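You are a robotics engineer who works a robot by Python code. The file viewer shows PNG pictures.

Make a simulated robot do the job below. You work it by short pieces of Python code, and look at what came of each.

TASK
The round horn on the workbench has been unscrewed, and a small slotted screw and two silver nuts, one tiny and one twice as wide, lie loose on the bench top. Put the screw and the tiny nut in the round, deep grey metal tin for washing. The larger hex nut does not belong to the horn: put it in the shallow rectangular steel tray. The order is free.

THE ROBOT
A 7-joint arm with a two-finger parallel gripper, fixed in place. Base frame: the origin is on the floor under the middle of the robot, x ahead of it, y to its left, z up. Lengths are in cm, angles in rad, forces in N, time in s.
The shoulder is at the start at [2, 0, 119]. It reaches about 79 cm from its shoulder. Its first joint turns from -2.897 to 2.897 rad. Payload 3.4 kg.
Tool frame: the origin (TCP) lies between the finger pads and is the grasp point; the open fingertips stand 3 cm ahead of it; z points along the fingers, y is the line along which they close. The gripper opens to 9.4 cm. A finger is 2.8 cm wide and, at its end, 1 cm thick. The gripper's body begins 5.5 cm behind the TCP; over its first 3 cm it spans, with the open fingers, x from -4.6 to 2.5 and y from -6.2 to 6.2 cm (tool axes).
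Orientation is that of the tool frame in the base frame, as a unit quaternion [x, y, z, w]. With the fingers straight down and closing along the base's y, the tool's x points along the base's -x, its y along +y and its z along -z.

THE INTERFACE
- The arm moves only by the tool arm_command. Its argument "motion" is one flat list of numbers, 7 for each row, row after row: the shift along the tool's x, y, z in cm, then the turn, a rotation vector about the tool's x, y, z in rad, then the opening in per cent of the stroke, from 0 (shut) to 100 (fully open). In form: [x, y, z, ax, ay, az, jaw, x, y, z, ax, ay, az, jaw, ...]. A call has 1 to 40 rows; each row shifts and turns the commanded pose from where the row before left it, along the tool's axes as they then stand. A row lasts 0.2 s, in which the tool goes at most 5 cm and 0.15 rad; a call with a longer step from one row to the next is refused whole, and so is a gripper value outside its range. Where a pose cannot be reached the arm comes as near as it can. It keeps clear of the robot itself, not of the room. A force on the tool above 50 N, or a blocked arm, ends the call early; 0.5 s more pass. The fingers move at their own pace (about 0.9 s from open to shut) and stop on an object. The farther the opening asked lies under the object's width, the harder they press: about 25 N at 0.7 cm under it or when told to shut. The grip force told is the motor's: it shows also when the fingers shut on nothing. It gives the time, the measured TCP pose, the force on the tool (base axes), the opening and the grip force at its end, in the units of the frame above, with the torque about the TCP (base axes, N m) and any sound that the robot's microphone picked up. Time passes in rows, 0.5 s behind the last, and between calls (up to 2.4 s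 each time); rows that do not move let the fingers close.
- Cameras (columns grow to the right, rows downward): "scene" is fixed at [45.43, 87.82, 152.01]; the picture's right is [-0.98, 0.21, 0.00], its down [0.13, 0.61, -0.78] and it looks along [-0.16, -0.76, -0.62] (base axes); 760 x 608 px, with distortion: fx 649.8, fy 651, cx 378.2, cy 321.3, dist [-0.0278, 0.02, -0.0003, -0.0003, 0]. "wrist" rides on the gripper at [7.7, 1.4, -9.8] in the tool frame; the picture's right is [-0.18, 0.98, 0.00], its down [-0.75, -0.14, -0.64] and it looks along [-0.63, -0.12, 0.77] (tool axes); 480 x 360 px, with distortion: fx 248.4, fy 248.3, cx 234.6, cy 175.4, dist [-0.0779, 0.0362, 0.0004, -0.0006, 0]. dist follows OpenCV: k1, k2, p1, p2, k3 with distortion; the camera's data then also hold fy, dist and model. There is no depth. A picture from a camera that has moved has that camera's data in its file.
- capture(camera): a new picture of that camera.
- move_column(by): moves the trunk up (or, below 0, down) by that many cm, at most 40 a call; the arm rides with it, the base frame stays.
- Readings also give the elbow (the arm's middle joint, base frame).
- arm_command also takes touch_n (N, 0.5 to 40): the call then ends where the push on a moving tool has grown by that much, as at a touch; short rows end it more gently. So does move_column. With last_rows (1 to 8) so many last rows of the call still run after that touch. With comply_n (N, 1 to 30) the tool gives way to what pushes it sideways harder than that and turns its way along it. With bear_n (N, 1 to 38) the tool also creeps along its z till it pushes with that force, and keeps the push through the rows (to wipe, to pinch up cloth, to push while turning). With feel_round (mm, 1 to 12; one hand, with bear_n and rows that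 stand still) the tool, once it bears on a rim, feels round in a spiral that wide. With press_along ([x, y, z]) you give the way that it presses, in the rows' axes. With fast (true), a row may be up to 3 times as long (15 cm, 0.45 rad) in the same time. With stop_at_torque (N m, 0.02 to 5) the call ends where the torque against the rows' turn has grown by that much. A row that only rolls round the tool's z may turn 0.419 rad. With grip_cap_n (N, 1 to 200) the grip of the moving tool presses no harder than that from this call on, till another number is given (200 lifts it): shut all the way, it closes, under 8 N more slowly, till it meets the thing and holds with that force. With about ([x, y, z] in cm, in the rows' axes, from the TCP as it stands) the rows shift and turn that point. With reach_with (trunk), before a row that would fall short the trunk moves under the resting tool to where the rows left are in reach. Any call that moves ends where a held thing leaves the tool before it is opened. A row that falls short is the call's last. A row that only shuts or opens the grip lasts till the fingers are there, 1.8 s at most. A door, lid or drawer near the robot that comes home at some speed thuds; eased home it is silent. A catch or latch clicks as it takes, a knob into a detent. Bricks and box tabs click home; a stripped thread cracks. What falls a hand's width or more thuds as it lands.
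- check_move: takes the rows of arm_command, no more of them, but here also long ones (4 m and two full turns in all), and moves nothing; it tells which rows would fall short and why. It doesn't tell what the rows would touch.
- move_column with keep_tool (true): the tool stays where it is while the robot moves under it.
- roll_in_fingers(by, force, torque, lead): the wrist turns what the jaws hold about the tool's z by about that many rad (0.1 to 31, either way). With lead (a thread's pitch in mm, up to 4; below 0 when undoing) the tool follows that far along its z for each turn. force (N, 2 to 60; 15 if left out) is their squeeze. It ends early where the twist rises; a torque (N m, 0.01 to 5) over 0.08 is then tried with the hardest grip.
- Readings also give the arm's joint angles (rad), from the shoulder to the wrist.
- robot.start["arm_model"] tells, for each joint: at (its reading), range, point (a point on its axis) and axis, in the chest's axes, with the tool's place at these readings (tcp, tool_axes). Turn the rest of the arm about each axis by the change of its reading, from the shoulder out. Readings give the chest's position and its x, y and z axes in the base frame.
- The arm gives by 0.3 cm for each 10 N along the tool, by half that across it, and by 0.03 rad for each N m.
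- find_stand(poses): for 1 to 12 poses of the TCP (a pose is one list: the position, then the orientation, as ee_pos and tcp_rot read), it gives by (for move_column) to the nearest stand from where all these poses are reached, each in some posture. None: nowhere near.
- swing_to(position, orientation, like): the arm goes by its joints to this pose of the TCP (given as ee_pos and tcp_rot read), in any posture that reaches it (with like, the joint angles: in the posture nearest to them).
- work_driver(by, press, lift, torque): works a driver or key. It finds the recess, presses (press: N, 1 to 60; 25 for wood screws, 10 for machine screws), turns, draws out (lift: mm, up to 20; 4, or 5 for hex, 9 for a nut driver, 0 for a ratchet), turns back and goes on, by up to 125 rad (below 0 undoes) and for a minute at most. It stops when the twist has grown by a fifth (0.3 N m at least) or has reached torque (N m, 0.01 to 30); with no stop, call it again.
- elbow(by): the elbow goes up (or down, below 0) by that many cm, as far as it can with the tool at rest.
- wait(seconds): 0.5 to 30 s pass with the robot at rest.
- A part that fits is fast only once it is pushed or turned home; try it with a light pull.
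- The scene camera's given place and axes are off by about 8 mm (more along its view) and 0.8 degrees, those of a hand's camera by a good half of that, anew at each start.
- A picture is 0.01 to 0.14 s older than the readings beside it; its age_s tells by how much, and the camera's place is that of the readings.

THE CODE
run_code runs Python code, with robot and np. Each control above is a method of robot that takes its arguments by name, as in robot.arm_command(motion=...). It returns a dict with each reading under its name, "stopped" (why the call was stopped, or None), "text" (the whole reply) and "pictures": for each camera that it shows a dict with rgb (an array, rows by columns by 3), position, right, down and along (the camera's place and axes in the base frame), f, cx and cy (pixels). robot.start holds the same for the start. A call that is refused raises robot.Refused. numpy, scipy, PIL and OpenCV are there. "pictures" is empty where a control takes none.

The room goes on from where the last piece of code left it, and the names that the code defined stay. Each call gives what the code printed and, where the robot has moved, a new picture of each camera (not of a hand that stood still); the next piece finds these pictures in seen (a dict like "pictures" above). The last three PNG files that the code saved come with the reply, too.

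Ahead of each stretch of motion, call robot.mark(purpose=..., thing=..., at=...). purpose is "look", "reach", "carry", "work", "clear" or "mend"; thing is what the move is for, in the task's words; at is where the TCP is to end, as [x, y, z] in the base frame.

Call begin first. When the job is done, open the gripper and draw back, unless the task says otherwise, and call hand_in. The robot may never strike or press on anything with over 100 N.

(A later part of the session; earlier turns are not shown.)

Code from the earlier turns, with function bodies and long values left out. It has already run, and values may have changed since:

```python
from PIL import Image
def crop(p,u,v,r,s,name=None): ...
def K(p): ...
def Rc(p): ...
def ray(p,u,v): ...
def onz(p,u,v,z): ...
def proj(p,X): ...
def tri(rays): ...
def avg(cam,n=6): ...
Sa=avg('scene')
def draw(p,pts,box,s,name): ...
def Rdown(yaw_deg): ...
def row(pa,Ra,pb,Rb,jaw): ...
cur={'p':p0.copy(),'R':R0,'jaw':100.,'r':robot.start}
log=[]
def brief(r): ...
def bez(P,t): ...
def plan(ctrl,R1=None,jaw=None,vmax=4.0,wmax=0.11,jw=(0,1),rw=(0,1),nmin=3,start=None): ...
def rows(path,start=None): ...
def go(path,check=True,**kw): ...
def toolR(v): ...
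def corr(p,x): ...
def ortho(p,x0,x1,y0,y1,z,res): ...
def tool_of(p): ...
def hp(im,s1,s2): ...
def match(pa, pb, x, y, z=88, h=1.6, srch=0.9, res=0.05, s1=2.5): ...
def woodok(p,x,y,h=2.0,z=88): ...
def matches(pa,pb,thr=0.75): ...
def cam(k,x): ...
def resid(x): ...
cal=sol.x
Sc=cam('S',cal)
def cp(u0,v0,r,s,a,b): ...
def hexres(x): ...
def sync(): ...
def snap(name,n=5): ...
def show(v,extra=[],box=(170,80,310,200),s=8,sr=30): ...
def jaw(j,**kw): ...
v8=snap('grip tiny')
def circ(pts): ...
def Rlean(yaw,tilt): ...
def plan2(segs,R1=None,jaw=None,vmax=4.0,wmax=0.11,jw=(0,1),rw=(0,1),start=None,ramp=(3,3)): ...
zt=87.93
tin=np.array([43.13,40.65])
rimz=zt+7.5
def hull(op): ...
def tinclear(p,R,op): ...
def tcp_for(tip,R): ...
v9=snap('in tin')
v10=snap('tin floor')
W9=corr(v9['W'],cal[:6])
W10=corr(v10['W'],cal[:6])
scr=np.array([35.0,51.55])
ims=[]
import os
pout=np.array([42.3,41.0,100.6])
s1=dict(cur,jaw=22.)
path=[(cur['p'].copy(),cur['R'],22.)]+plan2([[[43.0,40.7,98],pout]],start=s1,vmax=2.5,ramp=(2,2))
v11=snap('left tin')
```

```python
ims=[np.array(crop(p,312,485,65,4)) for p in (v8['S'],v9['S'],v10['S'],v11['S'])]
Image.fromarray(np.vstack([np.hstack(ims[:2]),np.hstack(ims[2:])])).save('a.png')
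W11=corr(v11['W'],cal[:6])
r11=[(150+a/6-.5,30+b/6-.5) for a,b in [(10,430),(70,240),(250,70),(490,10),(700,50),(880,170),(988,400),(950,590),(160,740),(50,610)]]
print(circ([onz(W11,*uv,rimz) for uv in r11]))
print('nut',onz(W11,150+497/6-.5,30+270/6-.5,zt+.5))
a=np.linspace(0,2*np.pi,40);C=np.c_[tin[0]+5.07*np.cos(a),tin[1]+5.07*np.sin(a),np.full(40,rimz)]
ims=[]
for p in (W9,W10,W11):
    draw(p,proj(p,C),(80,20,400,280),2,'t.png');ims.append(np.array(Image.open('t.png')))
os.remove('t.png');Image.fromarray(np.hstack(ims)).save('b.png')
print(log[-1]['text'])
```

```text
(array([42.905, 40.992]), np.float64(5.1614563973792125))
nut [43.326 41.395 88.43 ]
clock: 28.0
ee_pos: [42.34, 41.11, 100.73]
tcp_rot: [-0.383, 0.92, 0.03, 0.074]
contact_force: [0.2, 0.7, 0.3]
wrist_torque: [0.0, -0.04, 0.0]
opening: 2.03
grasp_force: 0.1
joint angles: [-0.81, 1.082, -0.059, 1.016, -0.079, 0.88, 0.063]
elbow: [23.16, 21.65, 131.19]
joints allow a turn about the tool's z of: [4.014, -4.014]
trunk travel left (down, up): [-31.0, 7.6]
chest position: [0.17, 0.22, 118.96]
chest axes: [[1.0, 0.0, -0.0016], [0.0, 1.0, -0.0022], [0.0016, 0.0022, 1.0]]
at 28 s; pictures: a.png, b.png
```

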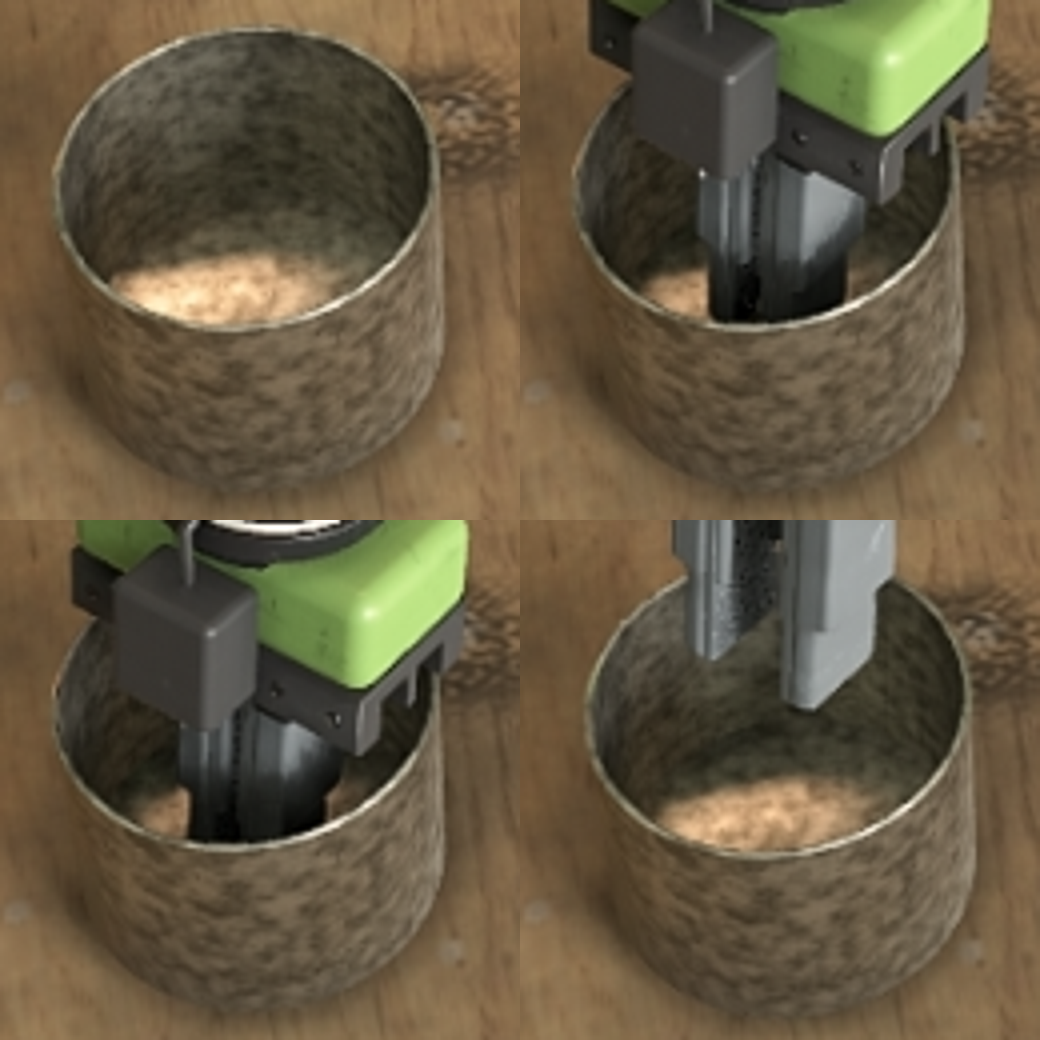

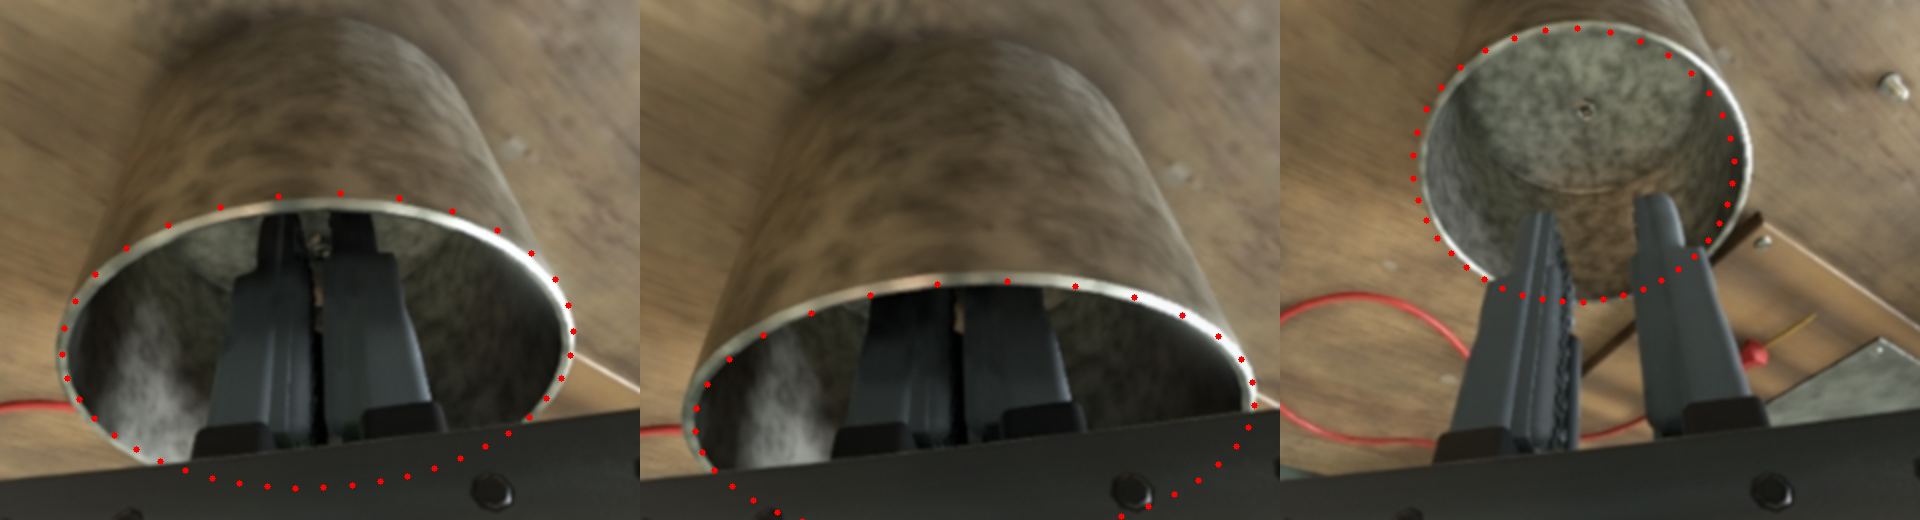

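```python
tin=np.array([42.87,40.97])
scr=np.array([35.07,51.52])
Rs=Rlean(57,15)
gs=tcp_for([*scr,zt+0.62],Rs);pre=gs-2.4*Rs.apply([0,0,1])
print(gs,pre)
path=plan2([[[40.5,44,102.8],[34.5,49.5,103],pre-5*Rs.apply([0,0,1]),pre]],Rs,rw=(0,.7),vmax=3.0,ramp=(2.5,4))
print([round(float(tinclear(p,R,2.1)),1) for p,R,j in path],tinclear(gs,Rs,2.1))
ck=robot.check_move(motion=rows(path+[(gs,Rs,22)]))['text'];print(ck)
if 'every row' in ck and min(tinclear(p,R,2.1) for p,R,j in path)>1.8:
    robot.mark(purpose='reach',thing='small slotted screw',at=[round(float(x),2) for x in gs])
    r=go(path)
    v12=snap('pre screw');show(v12,[[*scr,zt+h] for h in (0,.3,1.5)],box=(195,95,285,175),s=12,sr=45)
```

```text
[34.647 50.869 91.448] [34.309 50.348 93.766]
[3.0, 3.1, 3.4, 3.1, 3.7, 4.2, 4.1, 3.7, 3.2] 1.2257322948555216
every row is in reach
{'stopped': None, 'clock': 30.4, 'ee_pos': [34.29, 50.27, 93.59], 'tcp_rot': [-0.473, 0.871, 0.065, 0.115], 'contact_force': [0.5, -0.2, -0.2], 'wrist_torque': [-0.02, -0.05, -0.06], 'opening': 2.03, 'grasp_force': 0.0, 'joint angles': [-1.011, 1.236, -0.038, 0.983, -0.049, 0.658, 0.042], 'chest position': [0.13, 0.25, 118.96]}
  > joints allow a turn about the tool's z of: [4.014, -4.014]
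err [-0.019 -0.078 -0.176] [0.005 0.002 0.001] rows 9
view 12 [34.269 50.292 93.504]
at 30 s; pictures: scene, wrist, a.png, b.png
```

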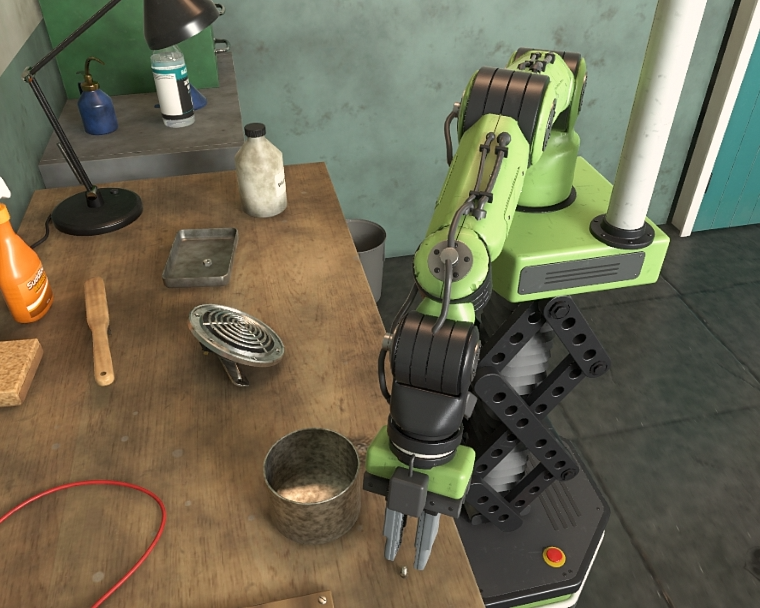

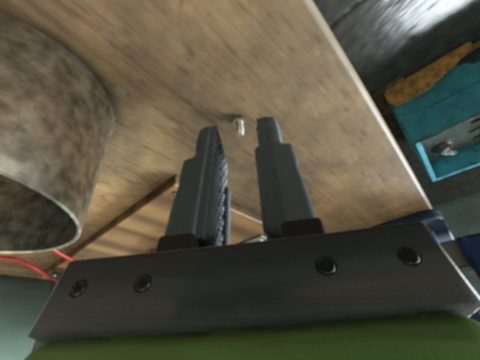

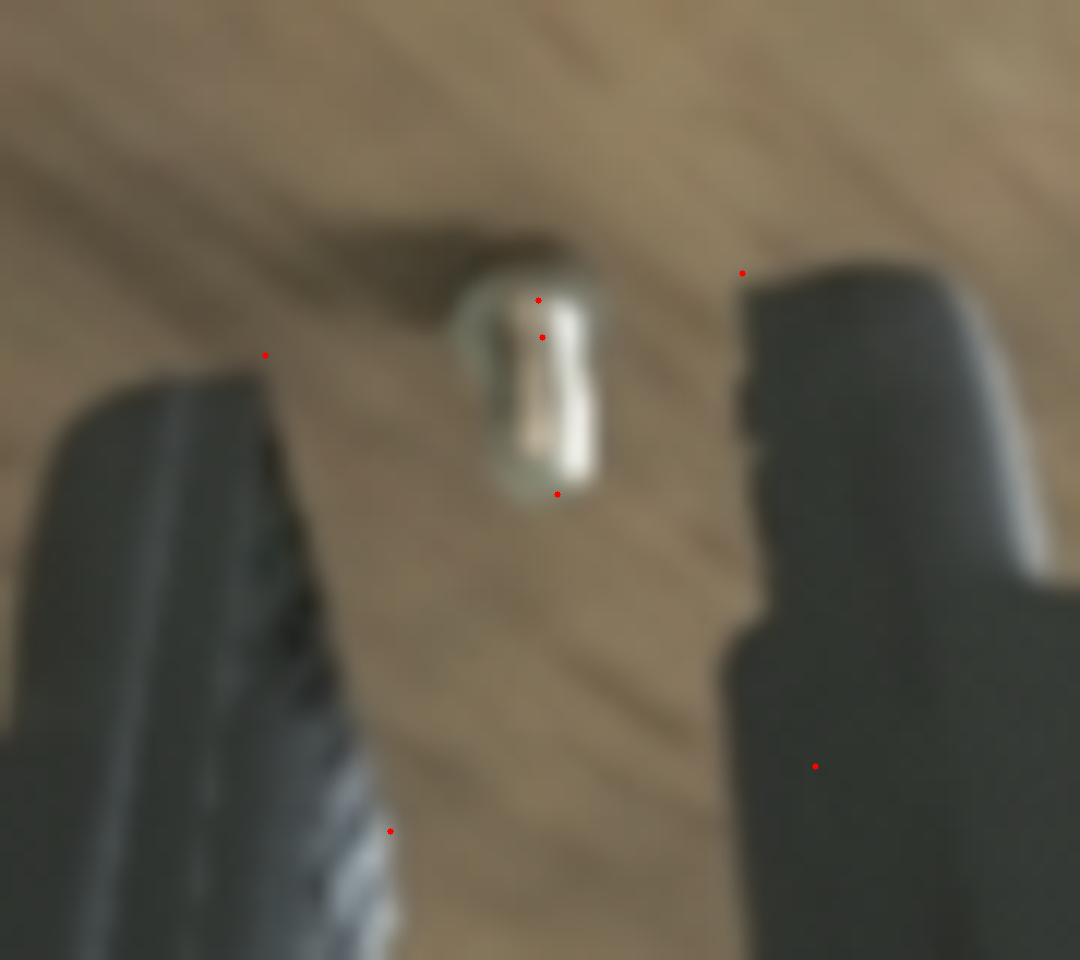

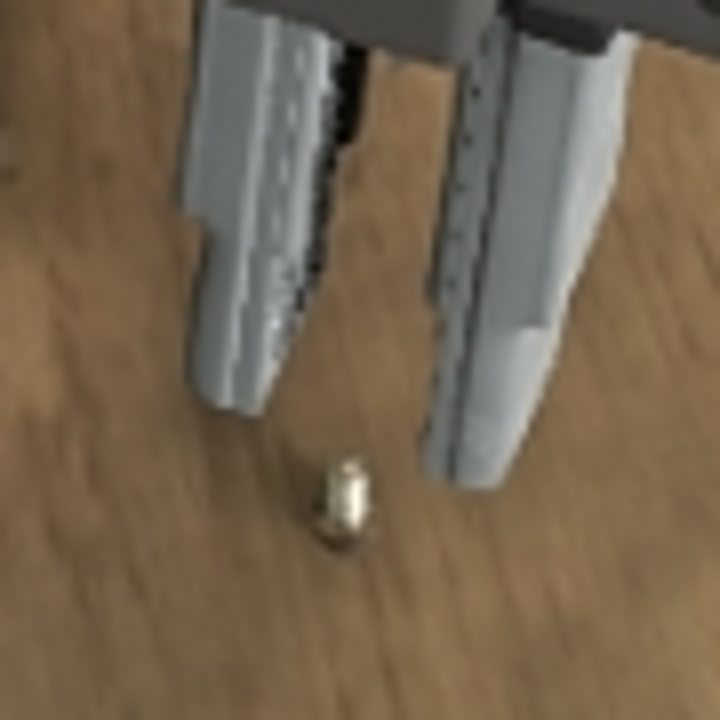

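```python
W12=corr(v12['W'],cal[:6])
X,_=tri([ray(W12,195+529/12-.5,95+325/12-.5),ray(Sc,*cp(404,572,12,16,963-768,218))]);print('head',X,_)
X2,_=tri([ray(W12,195+546/12-.5,95+468/12-.5),ray(Sc,*cp(404,572,12,16,965-768,118))]);print('tip',X2,_)
scr=np.array([35.11,51.46])
gs=tcp_for([*scr,zt+0.57],Rs)
cur['p']=np.array([34.28,50.29,93.57])
r=go(plan([gs],Rs,jaw=18,vmax=0.5),touch_n=2.5)
v13=snap('at screw');show(v13,[[*scr,zt+h] for h in (0,.3,1.3)],box=(195,95,285,175),s=12,sr=30)
```

```text
head [35.067 51.469 88.157] [np.float64(0.03609288305624771), np.float64(0.03609288305624418)]
tip [35.05  51.444 89.301] [np.float64(0.01287665311090785), np.float64(0.012876653110892235)]
{'stopped': None, 'clock': 32.1, 'ee_pos': [34.53, 50.73, 91.44], 'tcp_rot': [-0.473, 0.871, 0.062, 0.116], 'contact_force': [0.3, -0.7, -0.8], 'wrist_torque': [0.02, 0.03, 0.05], 'opening': 1.77, 'grasp_force': 0.0, 'joint angles': [-1.011, 1.311, -0.04, 0.897, -0.042, 0.667, 0.04], 'chest position': [0.13, 0.26, 118.96]}
  > joints allow a turn about the tool's z of: [3.84, -4.014]
err [-0.157 -0.079  0.042] [ 0.001 -0.003 -0.   ] rows 7
view 13 [34.689 50.706 91.451]
at 32 s; pictures: scene, wrist, a.png, b.png
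```

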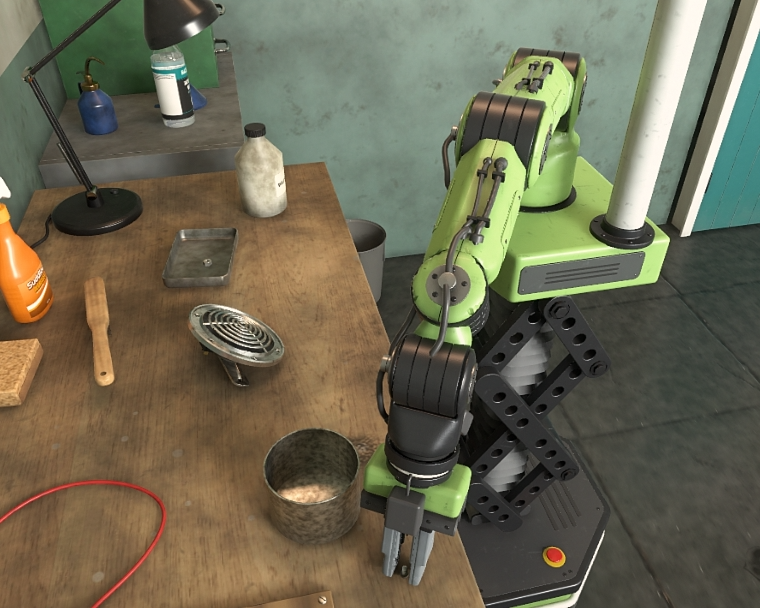

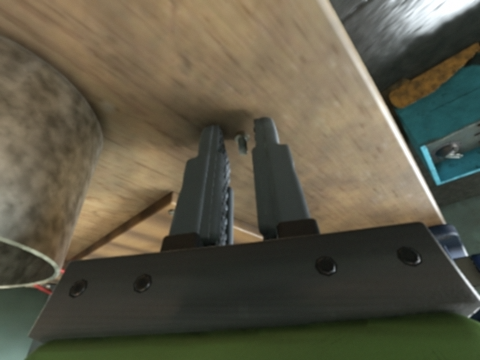

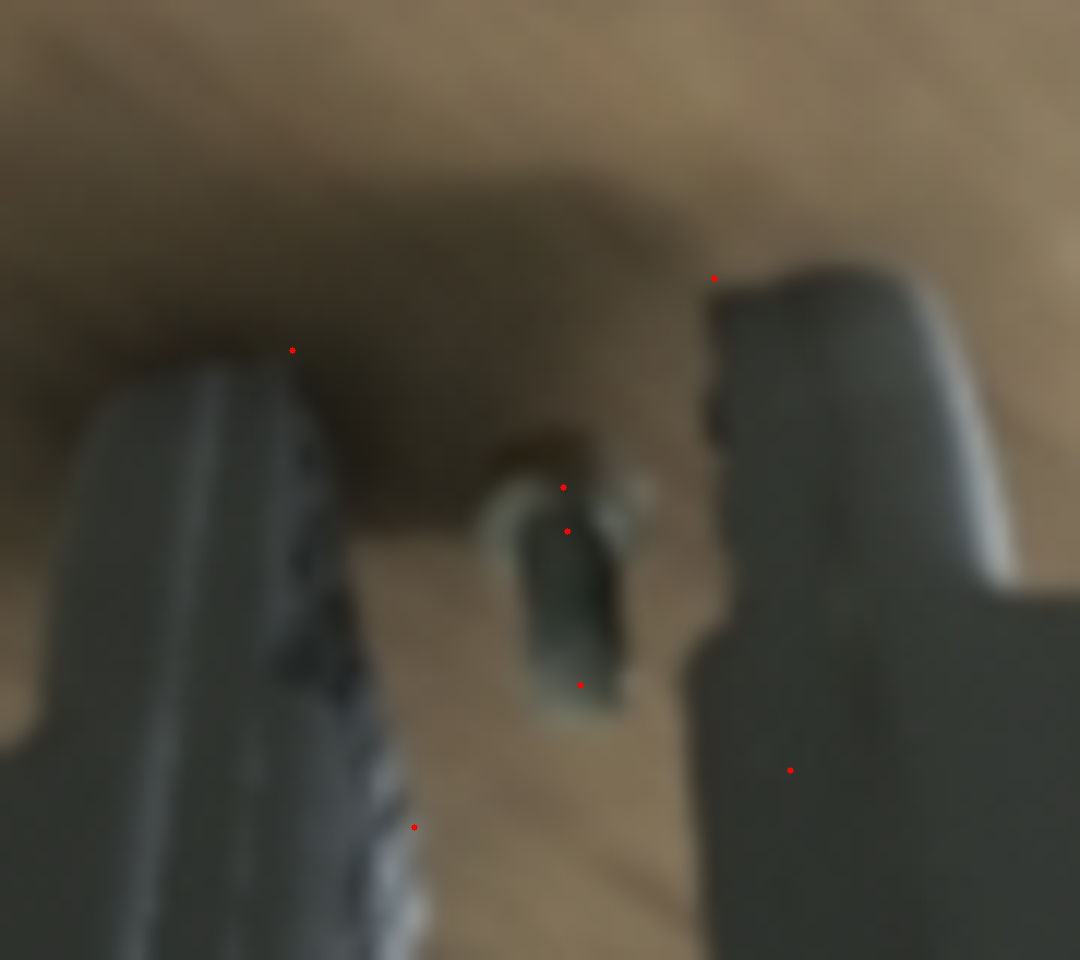

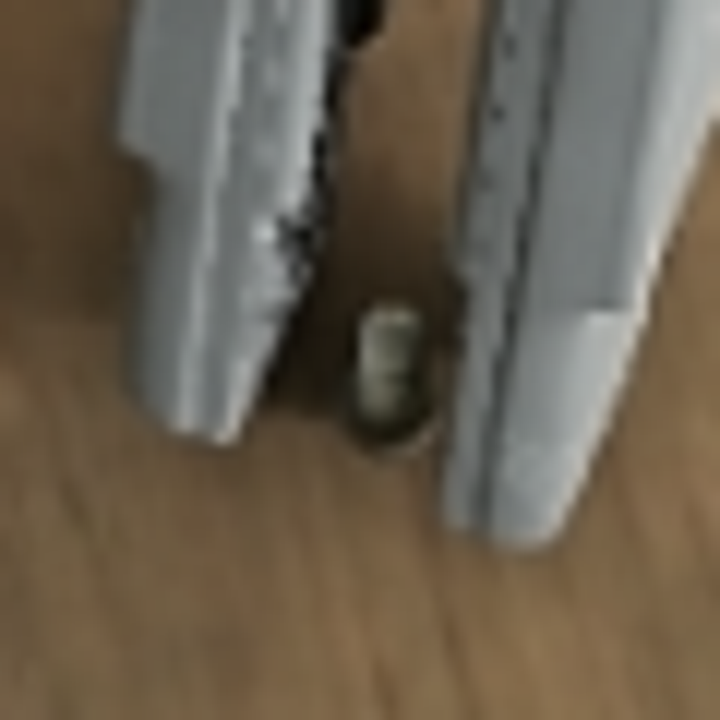

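```python
r=jaw(0,grip_cap_n=14)
v14=snap('grip screw');show(v14,[],box=(195,95,285,175),s=12,sr=30)
cur['p']=(cur['p']+np.array(r['ee_pos']))/2
Rt2=Rlean(52,10)
# set the screw beside the tiny nut, on the robot's side of it
tipin=np.array([tin[0]-0.35,tin[1]-0.15,0])
pin=tcp_for(tipin+[0,0,90.2],Rt2);pover=tcp_for(np.array([tin[0],tin[1]+.1,95.0]),Rt2)
path=plan2([[cur['p']+[-.5,0,9],[35,50,106],pover+[-0.3,0.3,8.5],pover],[pin]],Rt2,rw=(.15,.7),vmax=3.0,ramp=(3.5,5))
for p,R,j in path: print(p,round(tinclear(p,R,.5),1))
print(robot.check_move(motion=rows(path+[(pin-[0,0,1.2],Rt2,0)]))['text'], tinclear(pin-[0,0,1.2],Rt2,1.6))
```

```text
{'stopped': None, 'clock': 33.3, 'ee_pos': [34.52, 50.77, 91.49], 'tcp_rot': [-0.474, 0.871, 0.06, 0.114], 'contact_force': [-0.1, -0.9, 0.3], 'wrist_torque': [0.02, -0.03, 0.03], 'opening': 0.39, 'grasp_force': 16.2, 'joint angles': [-1.011, 1.312, -0.04, 0.888, -0.042, 0.677, 0.04], 'chest position': [0.13, 0.26, 118.96]}
  > mean force: [-0.13, -0.1, 0.12]
  > joints allow a turn about the tool's z of: [3.84, -4.014]
view 14 [34.705 50.725 91.47 ]
[34.581 50.746 92.095] 1.7
[34.521 50.718 93.821] 3.2
[34.554 50.565 96.31 ] 5.0
[34.863 50.104 99.018] 5.5
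[ 35.629  49.125 101.478] 5.2
[ 36.949  47.499 103.253] 5.1
[ 38.634  45.436 103.922] 5.3
[ 40.337  43.351 103.379] 4.7
[ 41.706  41.674 101.696] 3.7
[42.437 40.789 99.238] 3.1
[42.464 40.599 96.789] 2.2
[42.322 40.497 94.838] 1.7
[42.231 40.432 93.586] 1.4
[42.199 40.409 93.154] 1.4
every row is in reach 0.8119459010376573
at 33 s; pictures: scene, wrist, a.png, b.png
```

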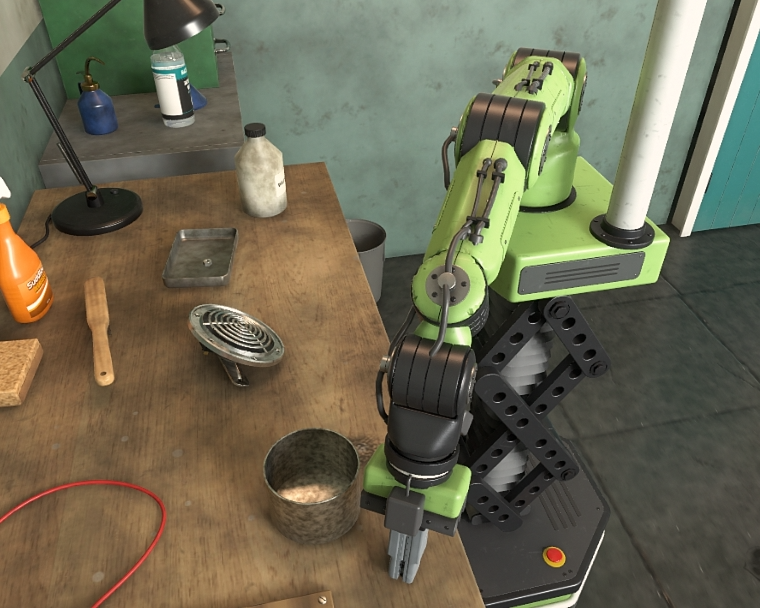

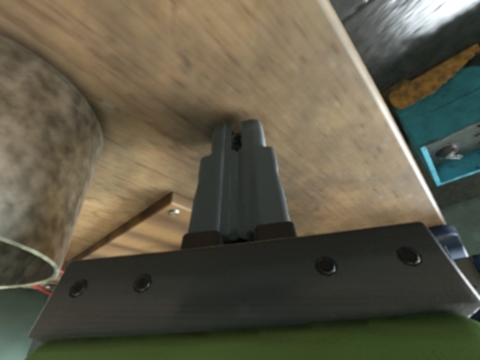

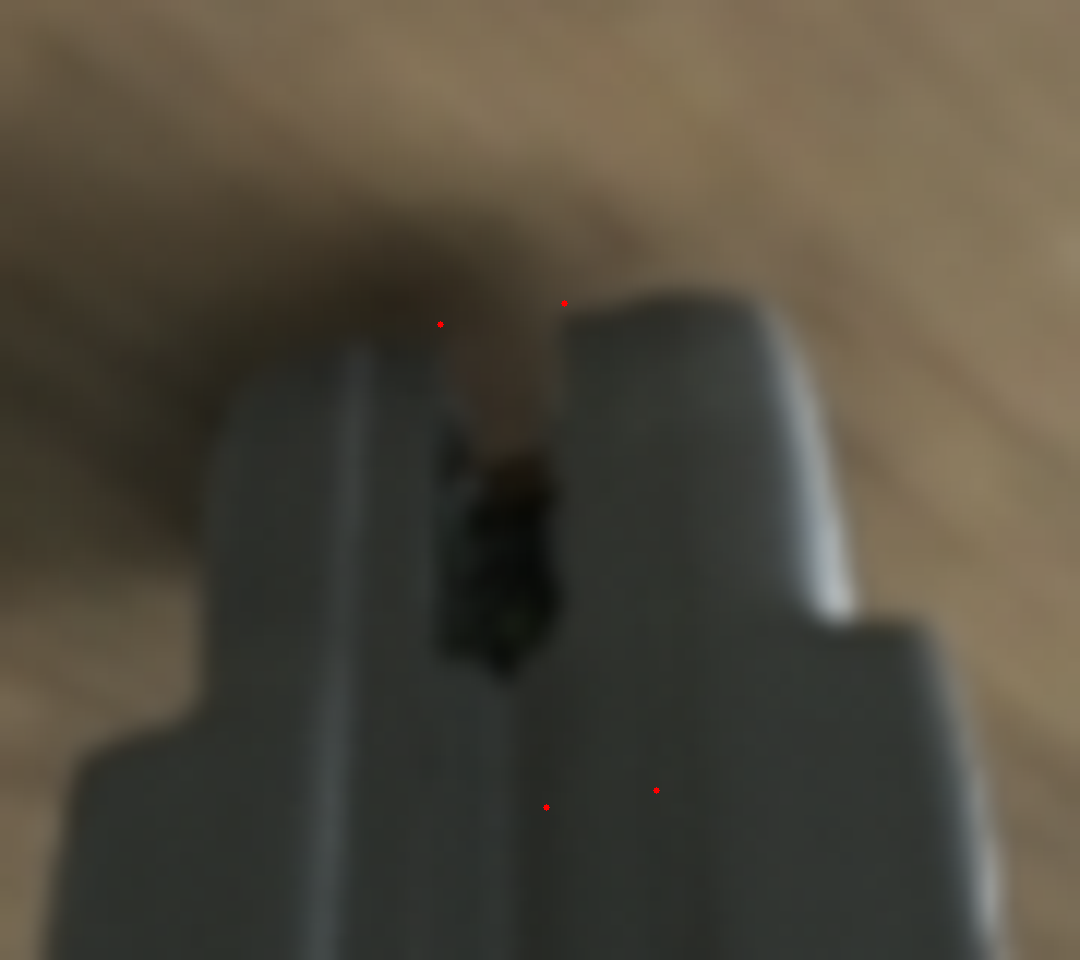

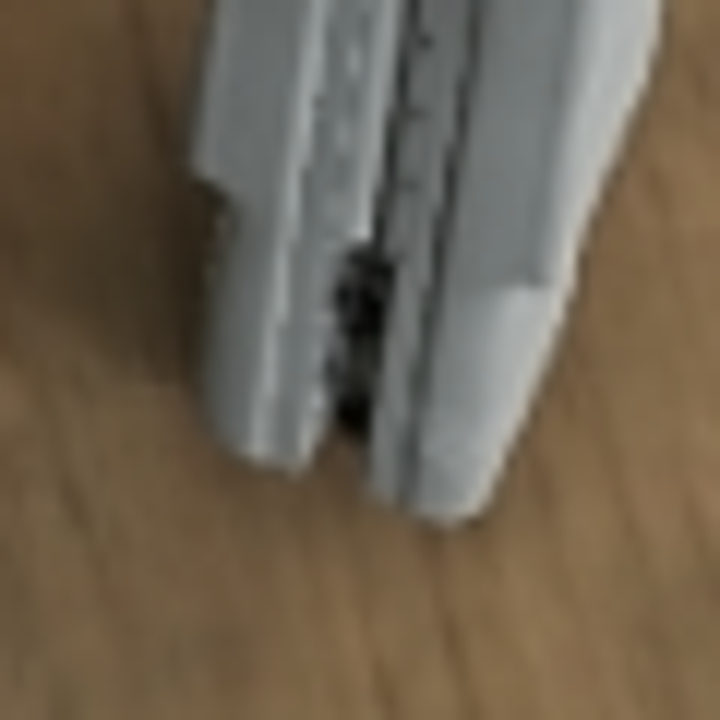

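```python
Rt2=Rlean(52,8)
pfin=tcp_for(tipin+[0,0,89.03],Rt2);print(pfin)
robot.mark(purpose='carry',thing='small slotted screw',at=[round(float(x),2) for x in pfin])
r=go(plan2([[cur['p']+[-0.05,0,3.5]]],vmax=1.5,ramp=(2,1.5)))
v15=snap('lift screw');show(v15,[],box=(195,85,285,165),s=12,sr=45)
```

```text
[42.263 40.491 92.001]
{'stopped': None, 'clock': 34.5, 'ee_pos': [34.57, 50.84, 95.0], 'tcp_rot': [-0.474, 0.871, 0.06, 0.114], 'contact_force': [0.3, -0.3, 0.8], 'wrist_torque': [0.0, 0.0, 0.01], 'opening': 0.39, 'grasp_force': 16.1, 'joint angles': [-1.012, 1.232, -0.038, 0.925, -0.042, 0.721, 0.04], 'chest position': [0.12, 0.25, 118.96]}
  > joints allow a turn about the tool's z of: [4.014, -4.014]
err [0.008 0.092 0.02 ] [-0.003 -0.002  0.003] rows 4
view 15 [34.705 50.812 95.025]
at 35 s; pictures: scene, wrist, a.png, b.png
```

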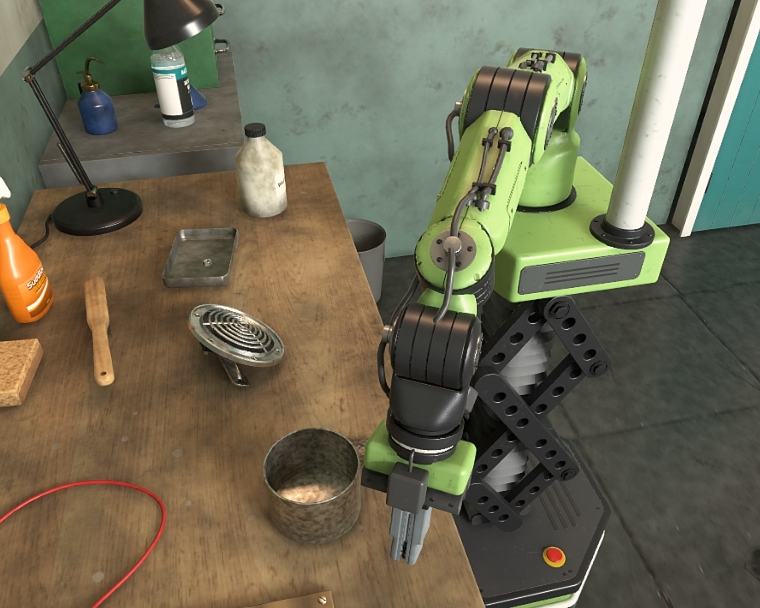

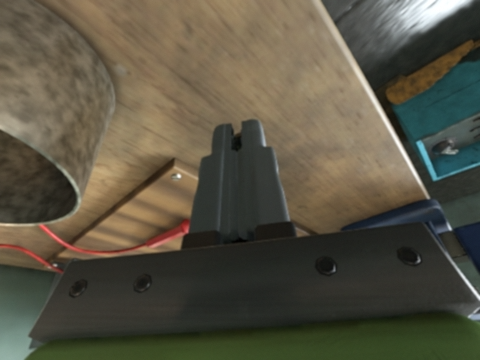

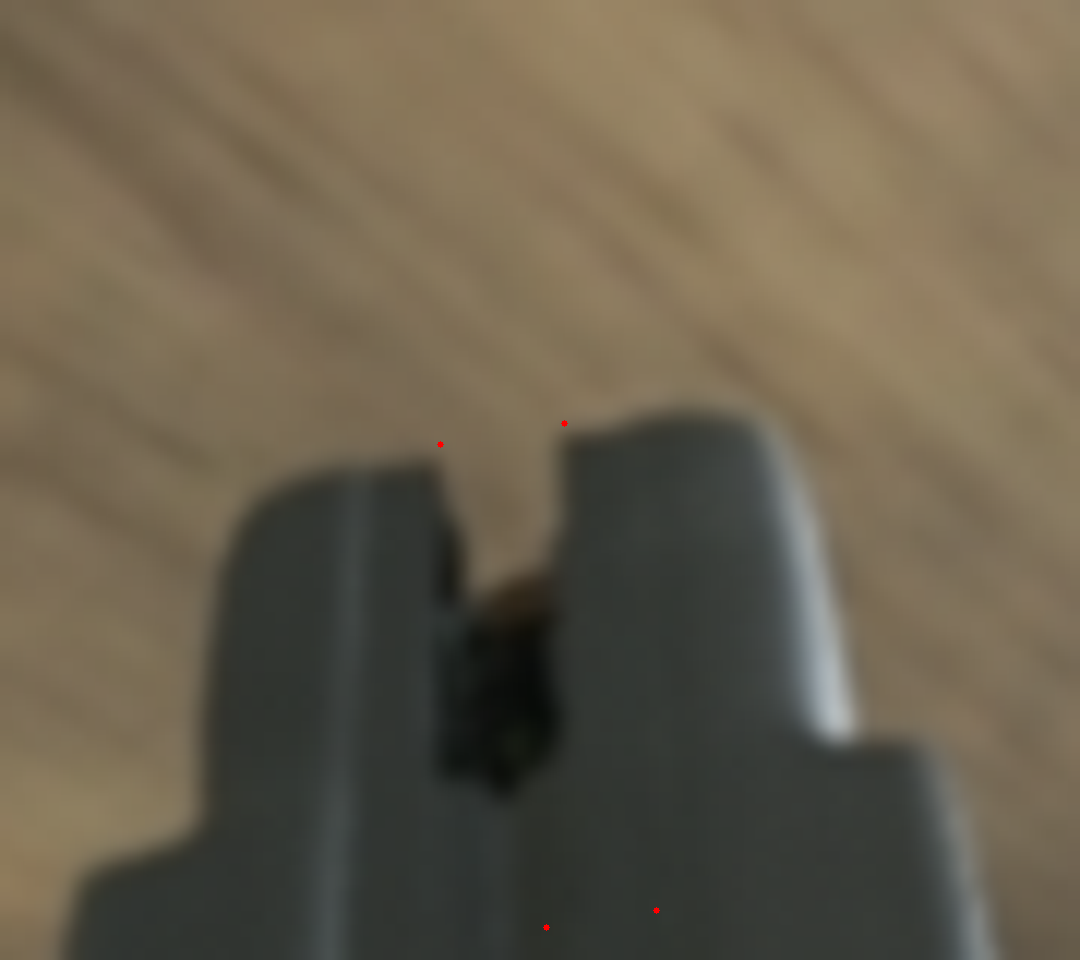

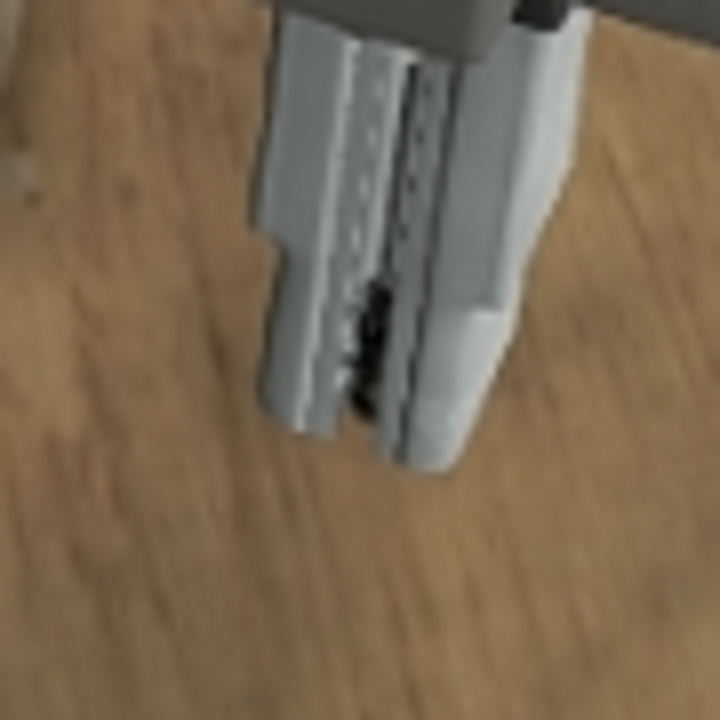

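```python
cur['p']=np.array([34.6,50.8,95.0])
pin=pfin+[0,0,1.3];pover=tcp_for(np.array([tin[0]-.1,tin[1]+.1,95.0]),Rt2)
path=plan2([[cur['p']+[-.2,0,7],[36,49,105.5],pover+[-0.3,0.3,8],pover],[pin]],Rt2,rw=(.05,.7),vmax=3.0,ramp=(2.5,5))
cl=[round(float(tinclear(p,R,.5)),1) for p,R,j in path];print(cl)
if min(cl)>1.3:
    r=go(path)
    v16=snap('screw in tin');show(v16,[],box=(195,95,285,175),s=12,sr=90)
```

```text
[5.1, 5.5, 5.6, 5.3, 5.2, 4.9, 3.9, 3.0, 2.4, 1.8, 1.6, 1.5]
{'stopped': None, 'clock': 37.3, 'ee_pos': [42.02, 40.47, 93.35], 'tcp_rot': [-0.438, 0.896, 0.031, 0.065], 'contact_force': [0.1, 0.5, -1.2], 'wrist_torque': [0.02, 0.0, 0.02], 'opening': 0.39, 'grasp_force': 15.8, 'joint angles': [-0.796, 1.218, -0.063, 1.014, -0.105, 0.761, -0.051], 'chest position': [0.17, 0.22, 118.96]}
  > joints allow a turn about the tool's z of: [4.189, -3.84]
err [-0.243 -0.021  0.049] [ 0.003 -0.004  0.002] rows 12
view 16 [42.203 40.377 93.259]
at 37 s; pictures: scene, wrist, a.png, b.png
```

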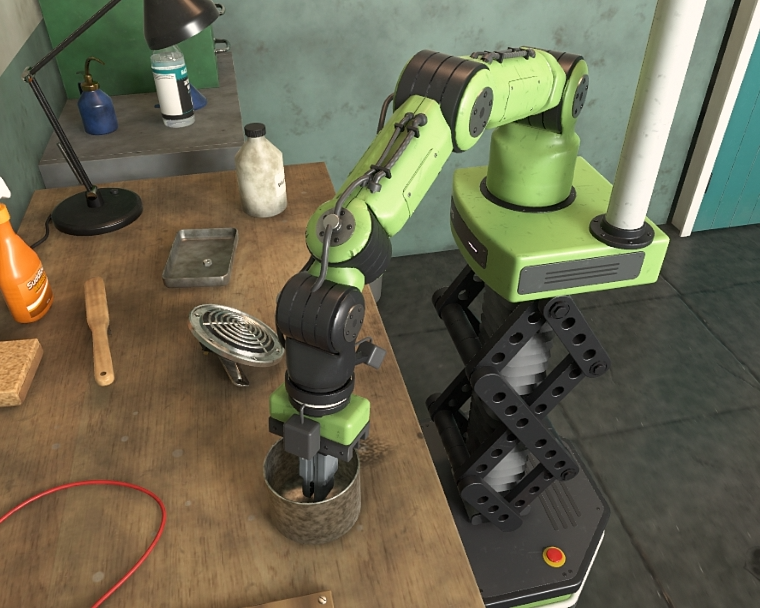

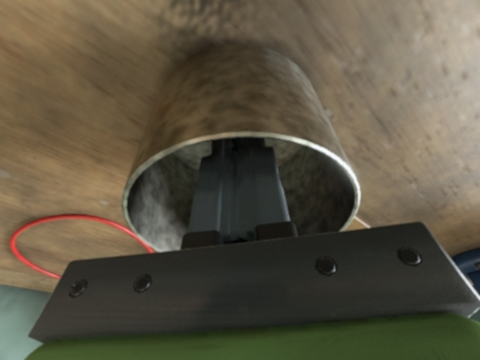

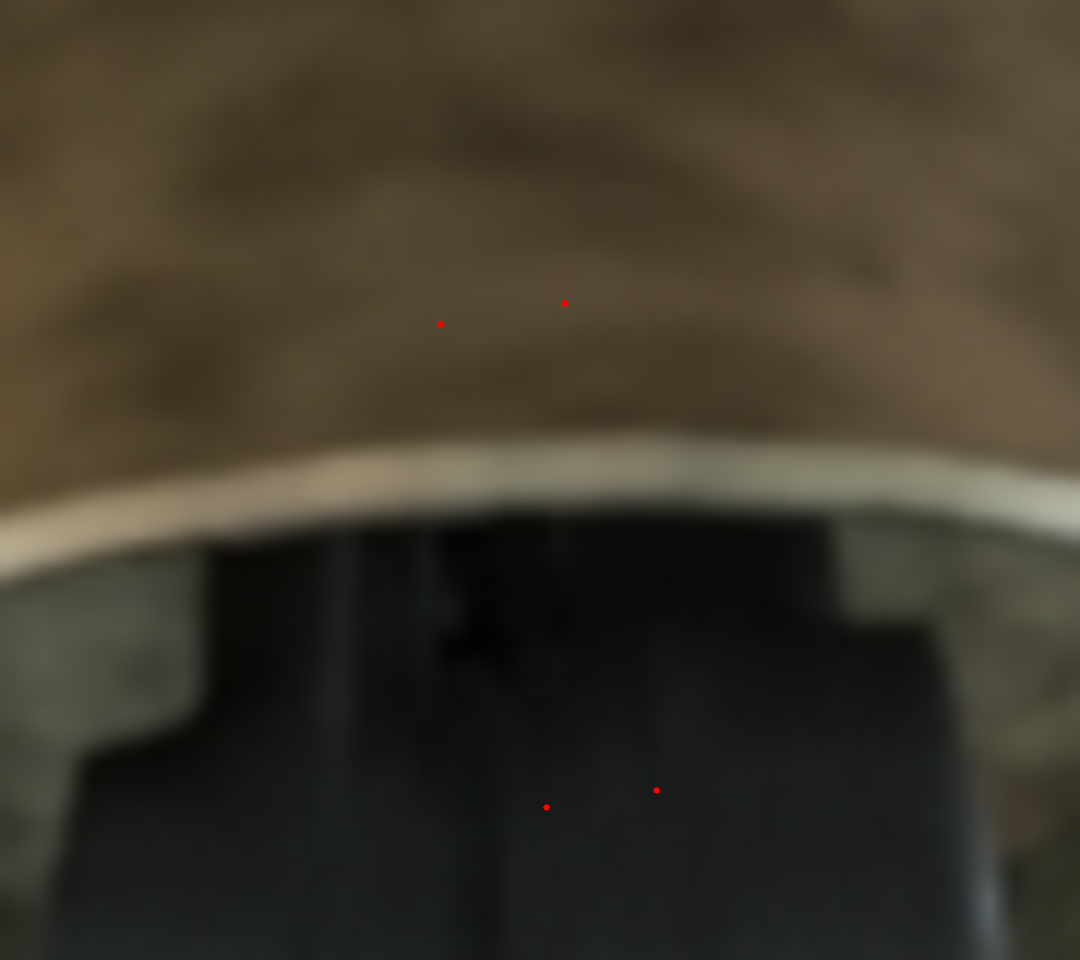

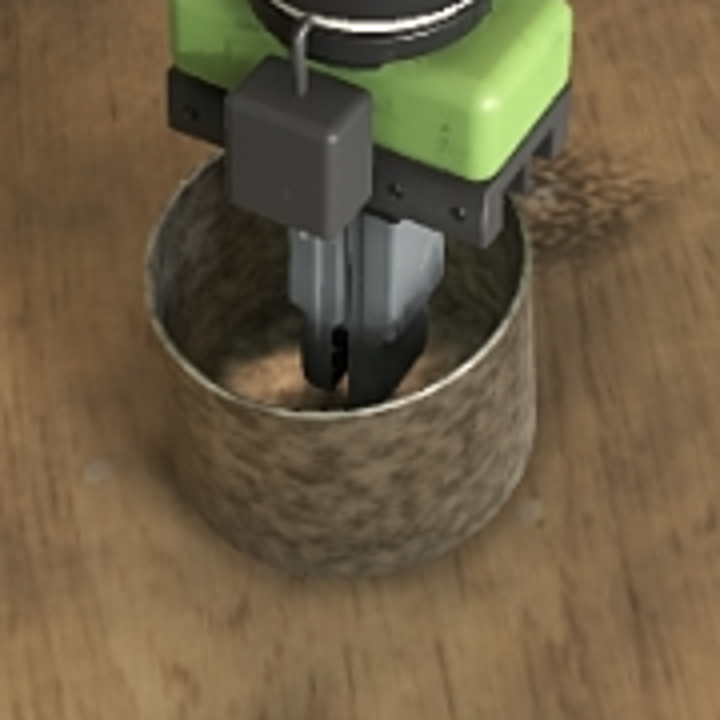

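```python
cur['p']=np.array([42.13,40.42,93.3])
r=go(plan([[42.25,40.48,92.03]],vmax=0.35),touch_n=2.5)
print(r['stopped'])
cur['p']=np.array([42.25,40.48,r['ee_pos'][2]])
pend=np.array([40.3,38.5,106.0])
robot.mark(purpose='clear',thing='small slotted screw',at=[float(x) for x in pend])
s1=dict(cur,jaw=16.)
path=[(cur['p'].copy(),cur['R'],16.)]+plan2([[[42.45,40.7,98],[42.6,40.8,103],pend]],start=s1,jaw=100,jw=(.66,1),vmax=2.5,ramp=(2,3))
print([(round(float(tinclear(p,R,j*.094)),1),round(j)) for p,R,j in path])
r=go(path)
v17=snap('end');show(v17,[],box=(160,0,320,160),s=6,sr=120)
```

```text
{'stopped': "stopped in row 6: the force on the tool changed by as much as was asked; the commanded pose now lies on the row's line, as far along as the tool got", 'clock': 39.1, 'ee_pos': [42.31, 40.61, 92.32], 'tcp_rot': [-0.438, 0.896, 0.031, 0.065], 'contact_force': [0.7, 1.0, -0.2], 'wrist_torque': [-0.04, 0.0, 0.03], 'opening': 0.39, 'grasp_force': 15.7, 'joint angles': [-0.796, 1.248, -0.061, 0.988, -0.103, 0.759, -0.051], 'chest position': [0.17, 0.22, 118.95]}
  > joints allow a turn about the tool's z of: [4.189, -3.84]
  > stopped in row 6: the force on the tool changed by as much as was asked; the commanded pose now lies on the row's line, as far along as the tool got
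err [0.06 0.13 0.29] [ 0.001 -0.001  0.001] rows 6
stopped in row 6: the force on the tool changed by as much as was asked; the commanded pose now lies on the row's line, as far along as the tool got
[(1.0, 16), (1.1, 16), (1.4, 16), (2.4, 16), (2.7, 16), (4.0, 23), (5.7, 62), (7.0, 90), (7.4, 100)]
{'stopped': None, 'clock': 42.0, 'ee_pos': [40.5, 38.79, 105.9], 'tcp_rot': [-0.437, 0.897, 0.027, 0.064], 'contact_force': [0.5, 0.5, 1.1], 'wrist_torque': [-0.01, 0.0, -0.02], 'opening': 9.38, 'grasp_force': 0.0, 'joint angles': [-0.801, 0.904, -0.066, 1.187, -0.108, 0.909, -0.052], 'chest position': [0.15, 0.2, 118.96]}
  > joints allow a turn about the tool's z of: [4.189, -4.014]
err [ 0.2   0.29 -0.1 ] [-0.008 -0.002 -0.003] rows 9
view 17 [ 40.565  38.58  106.015]
at 42 s; pictures: scene, wrist, a.png, b.png
```

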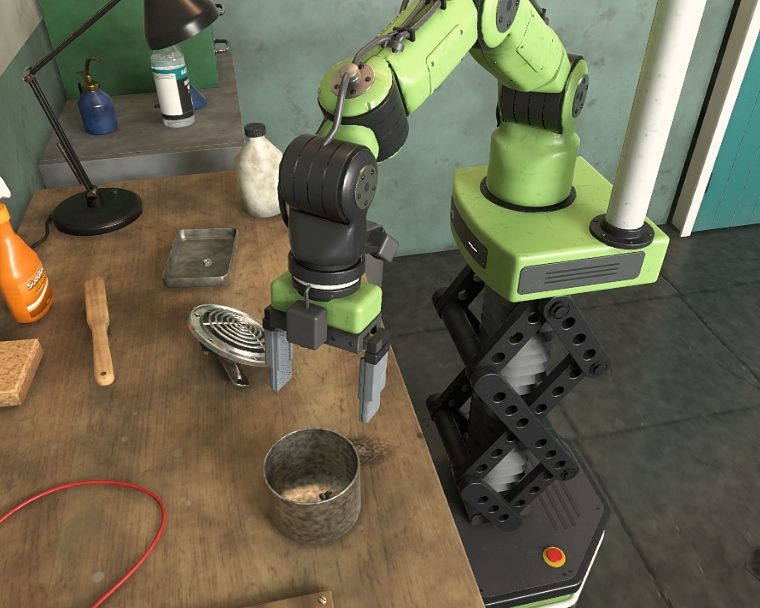

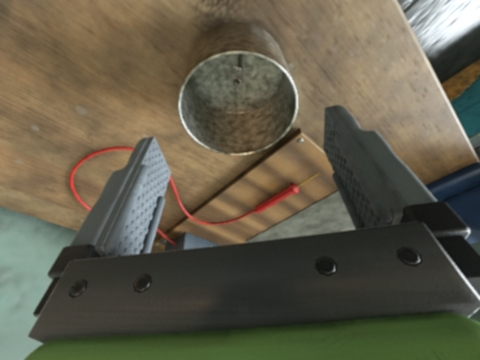

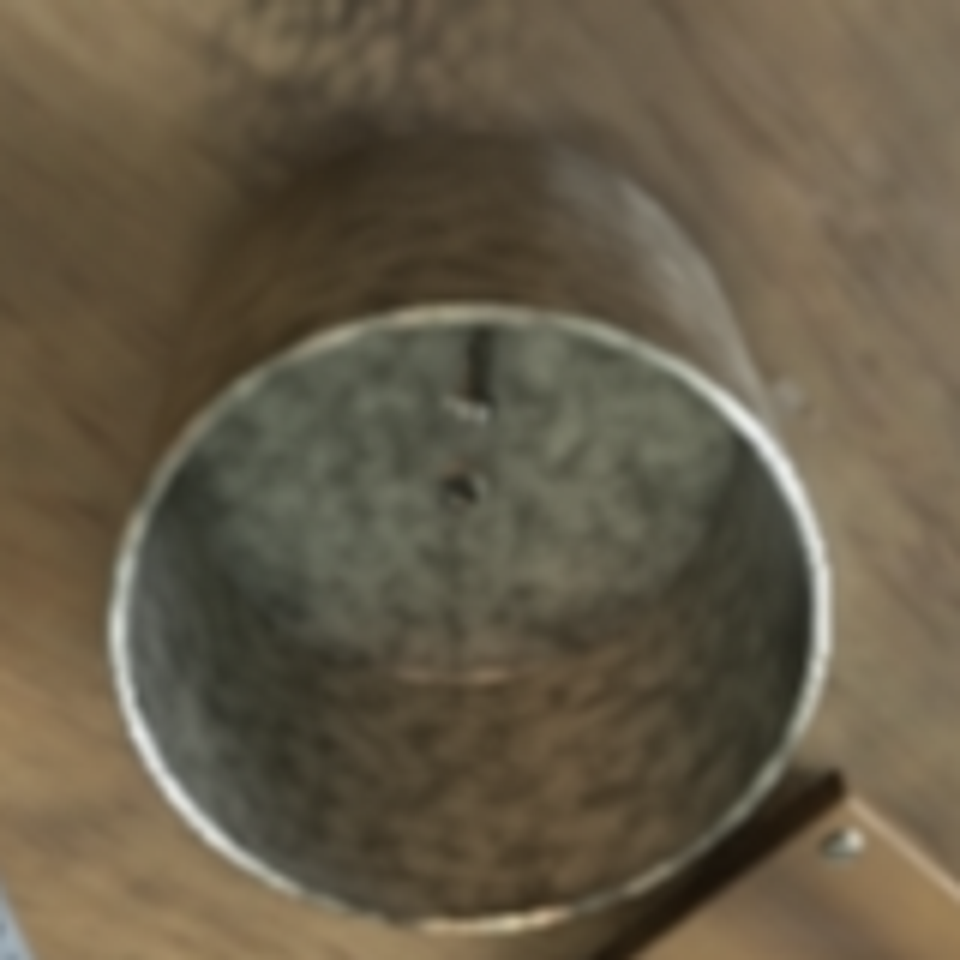

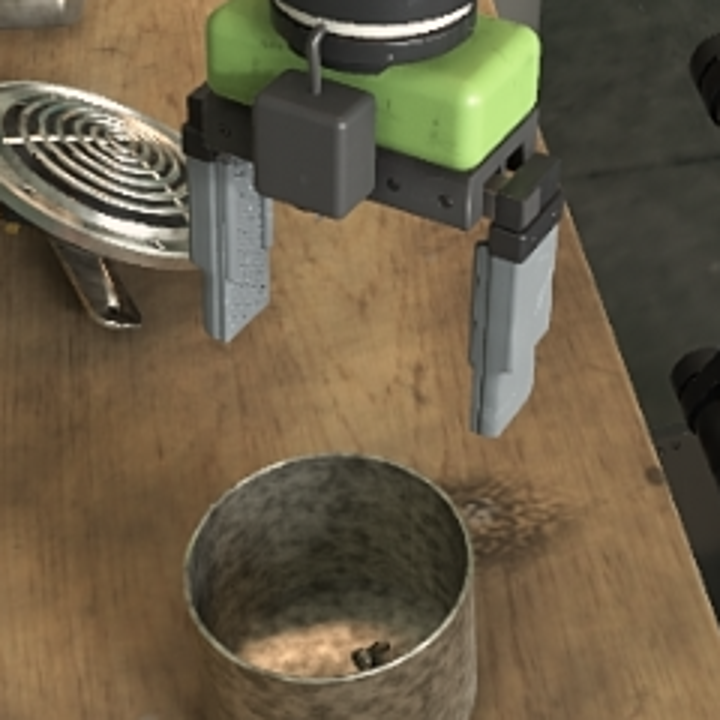

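```python
E=avg('scene')
a=Sa['rgb'].astype(float);b=E['rgb'].astype(float);b*=np.median(a)/np.median(b)
Image.fromarray(np.clip(np.abs(a-b)*4,0,255).astype(np.uint8)).save('a.png')
Image.fromarray(np.hstack([np.array(crop(E,203,258,50,6)),np.array(crop(E,312,475,50,6))])).save('b.png')
```

```text
at 42 s; pictures: a.png, b.png
```

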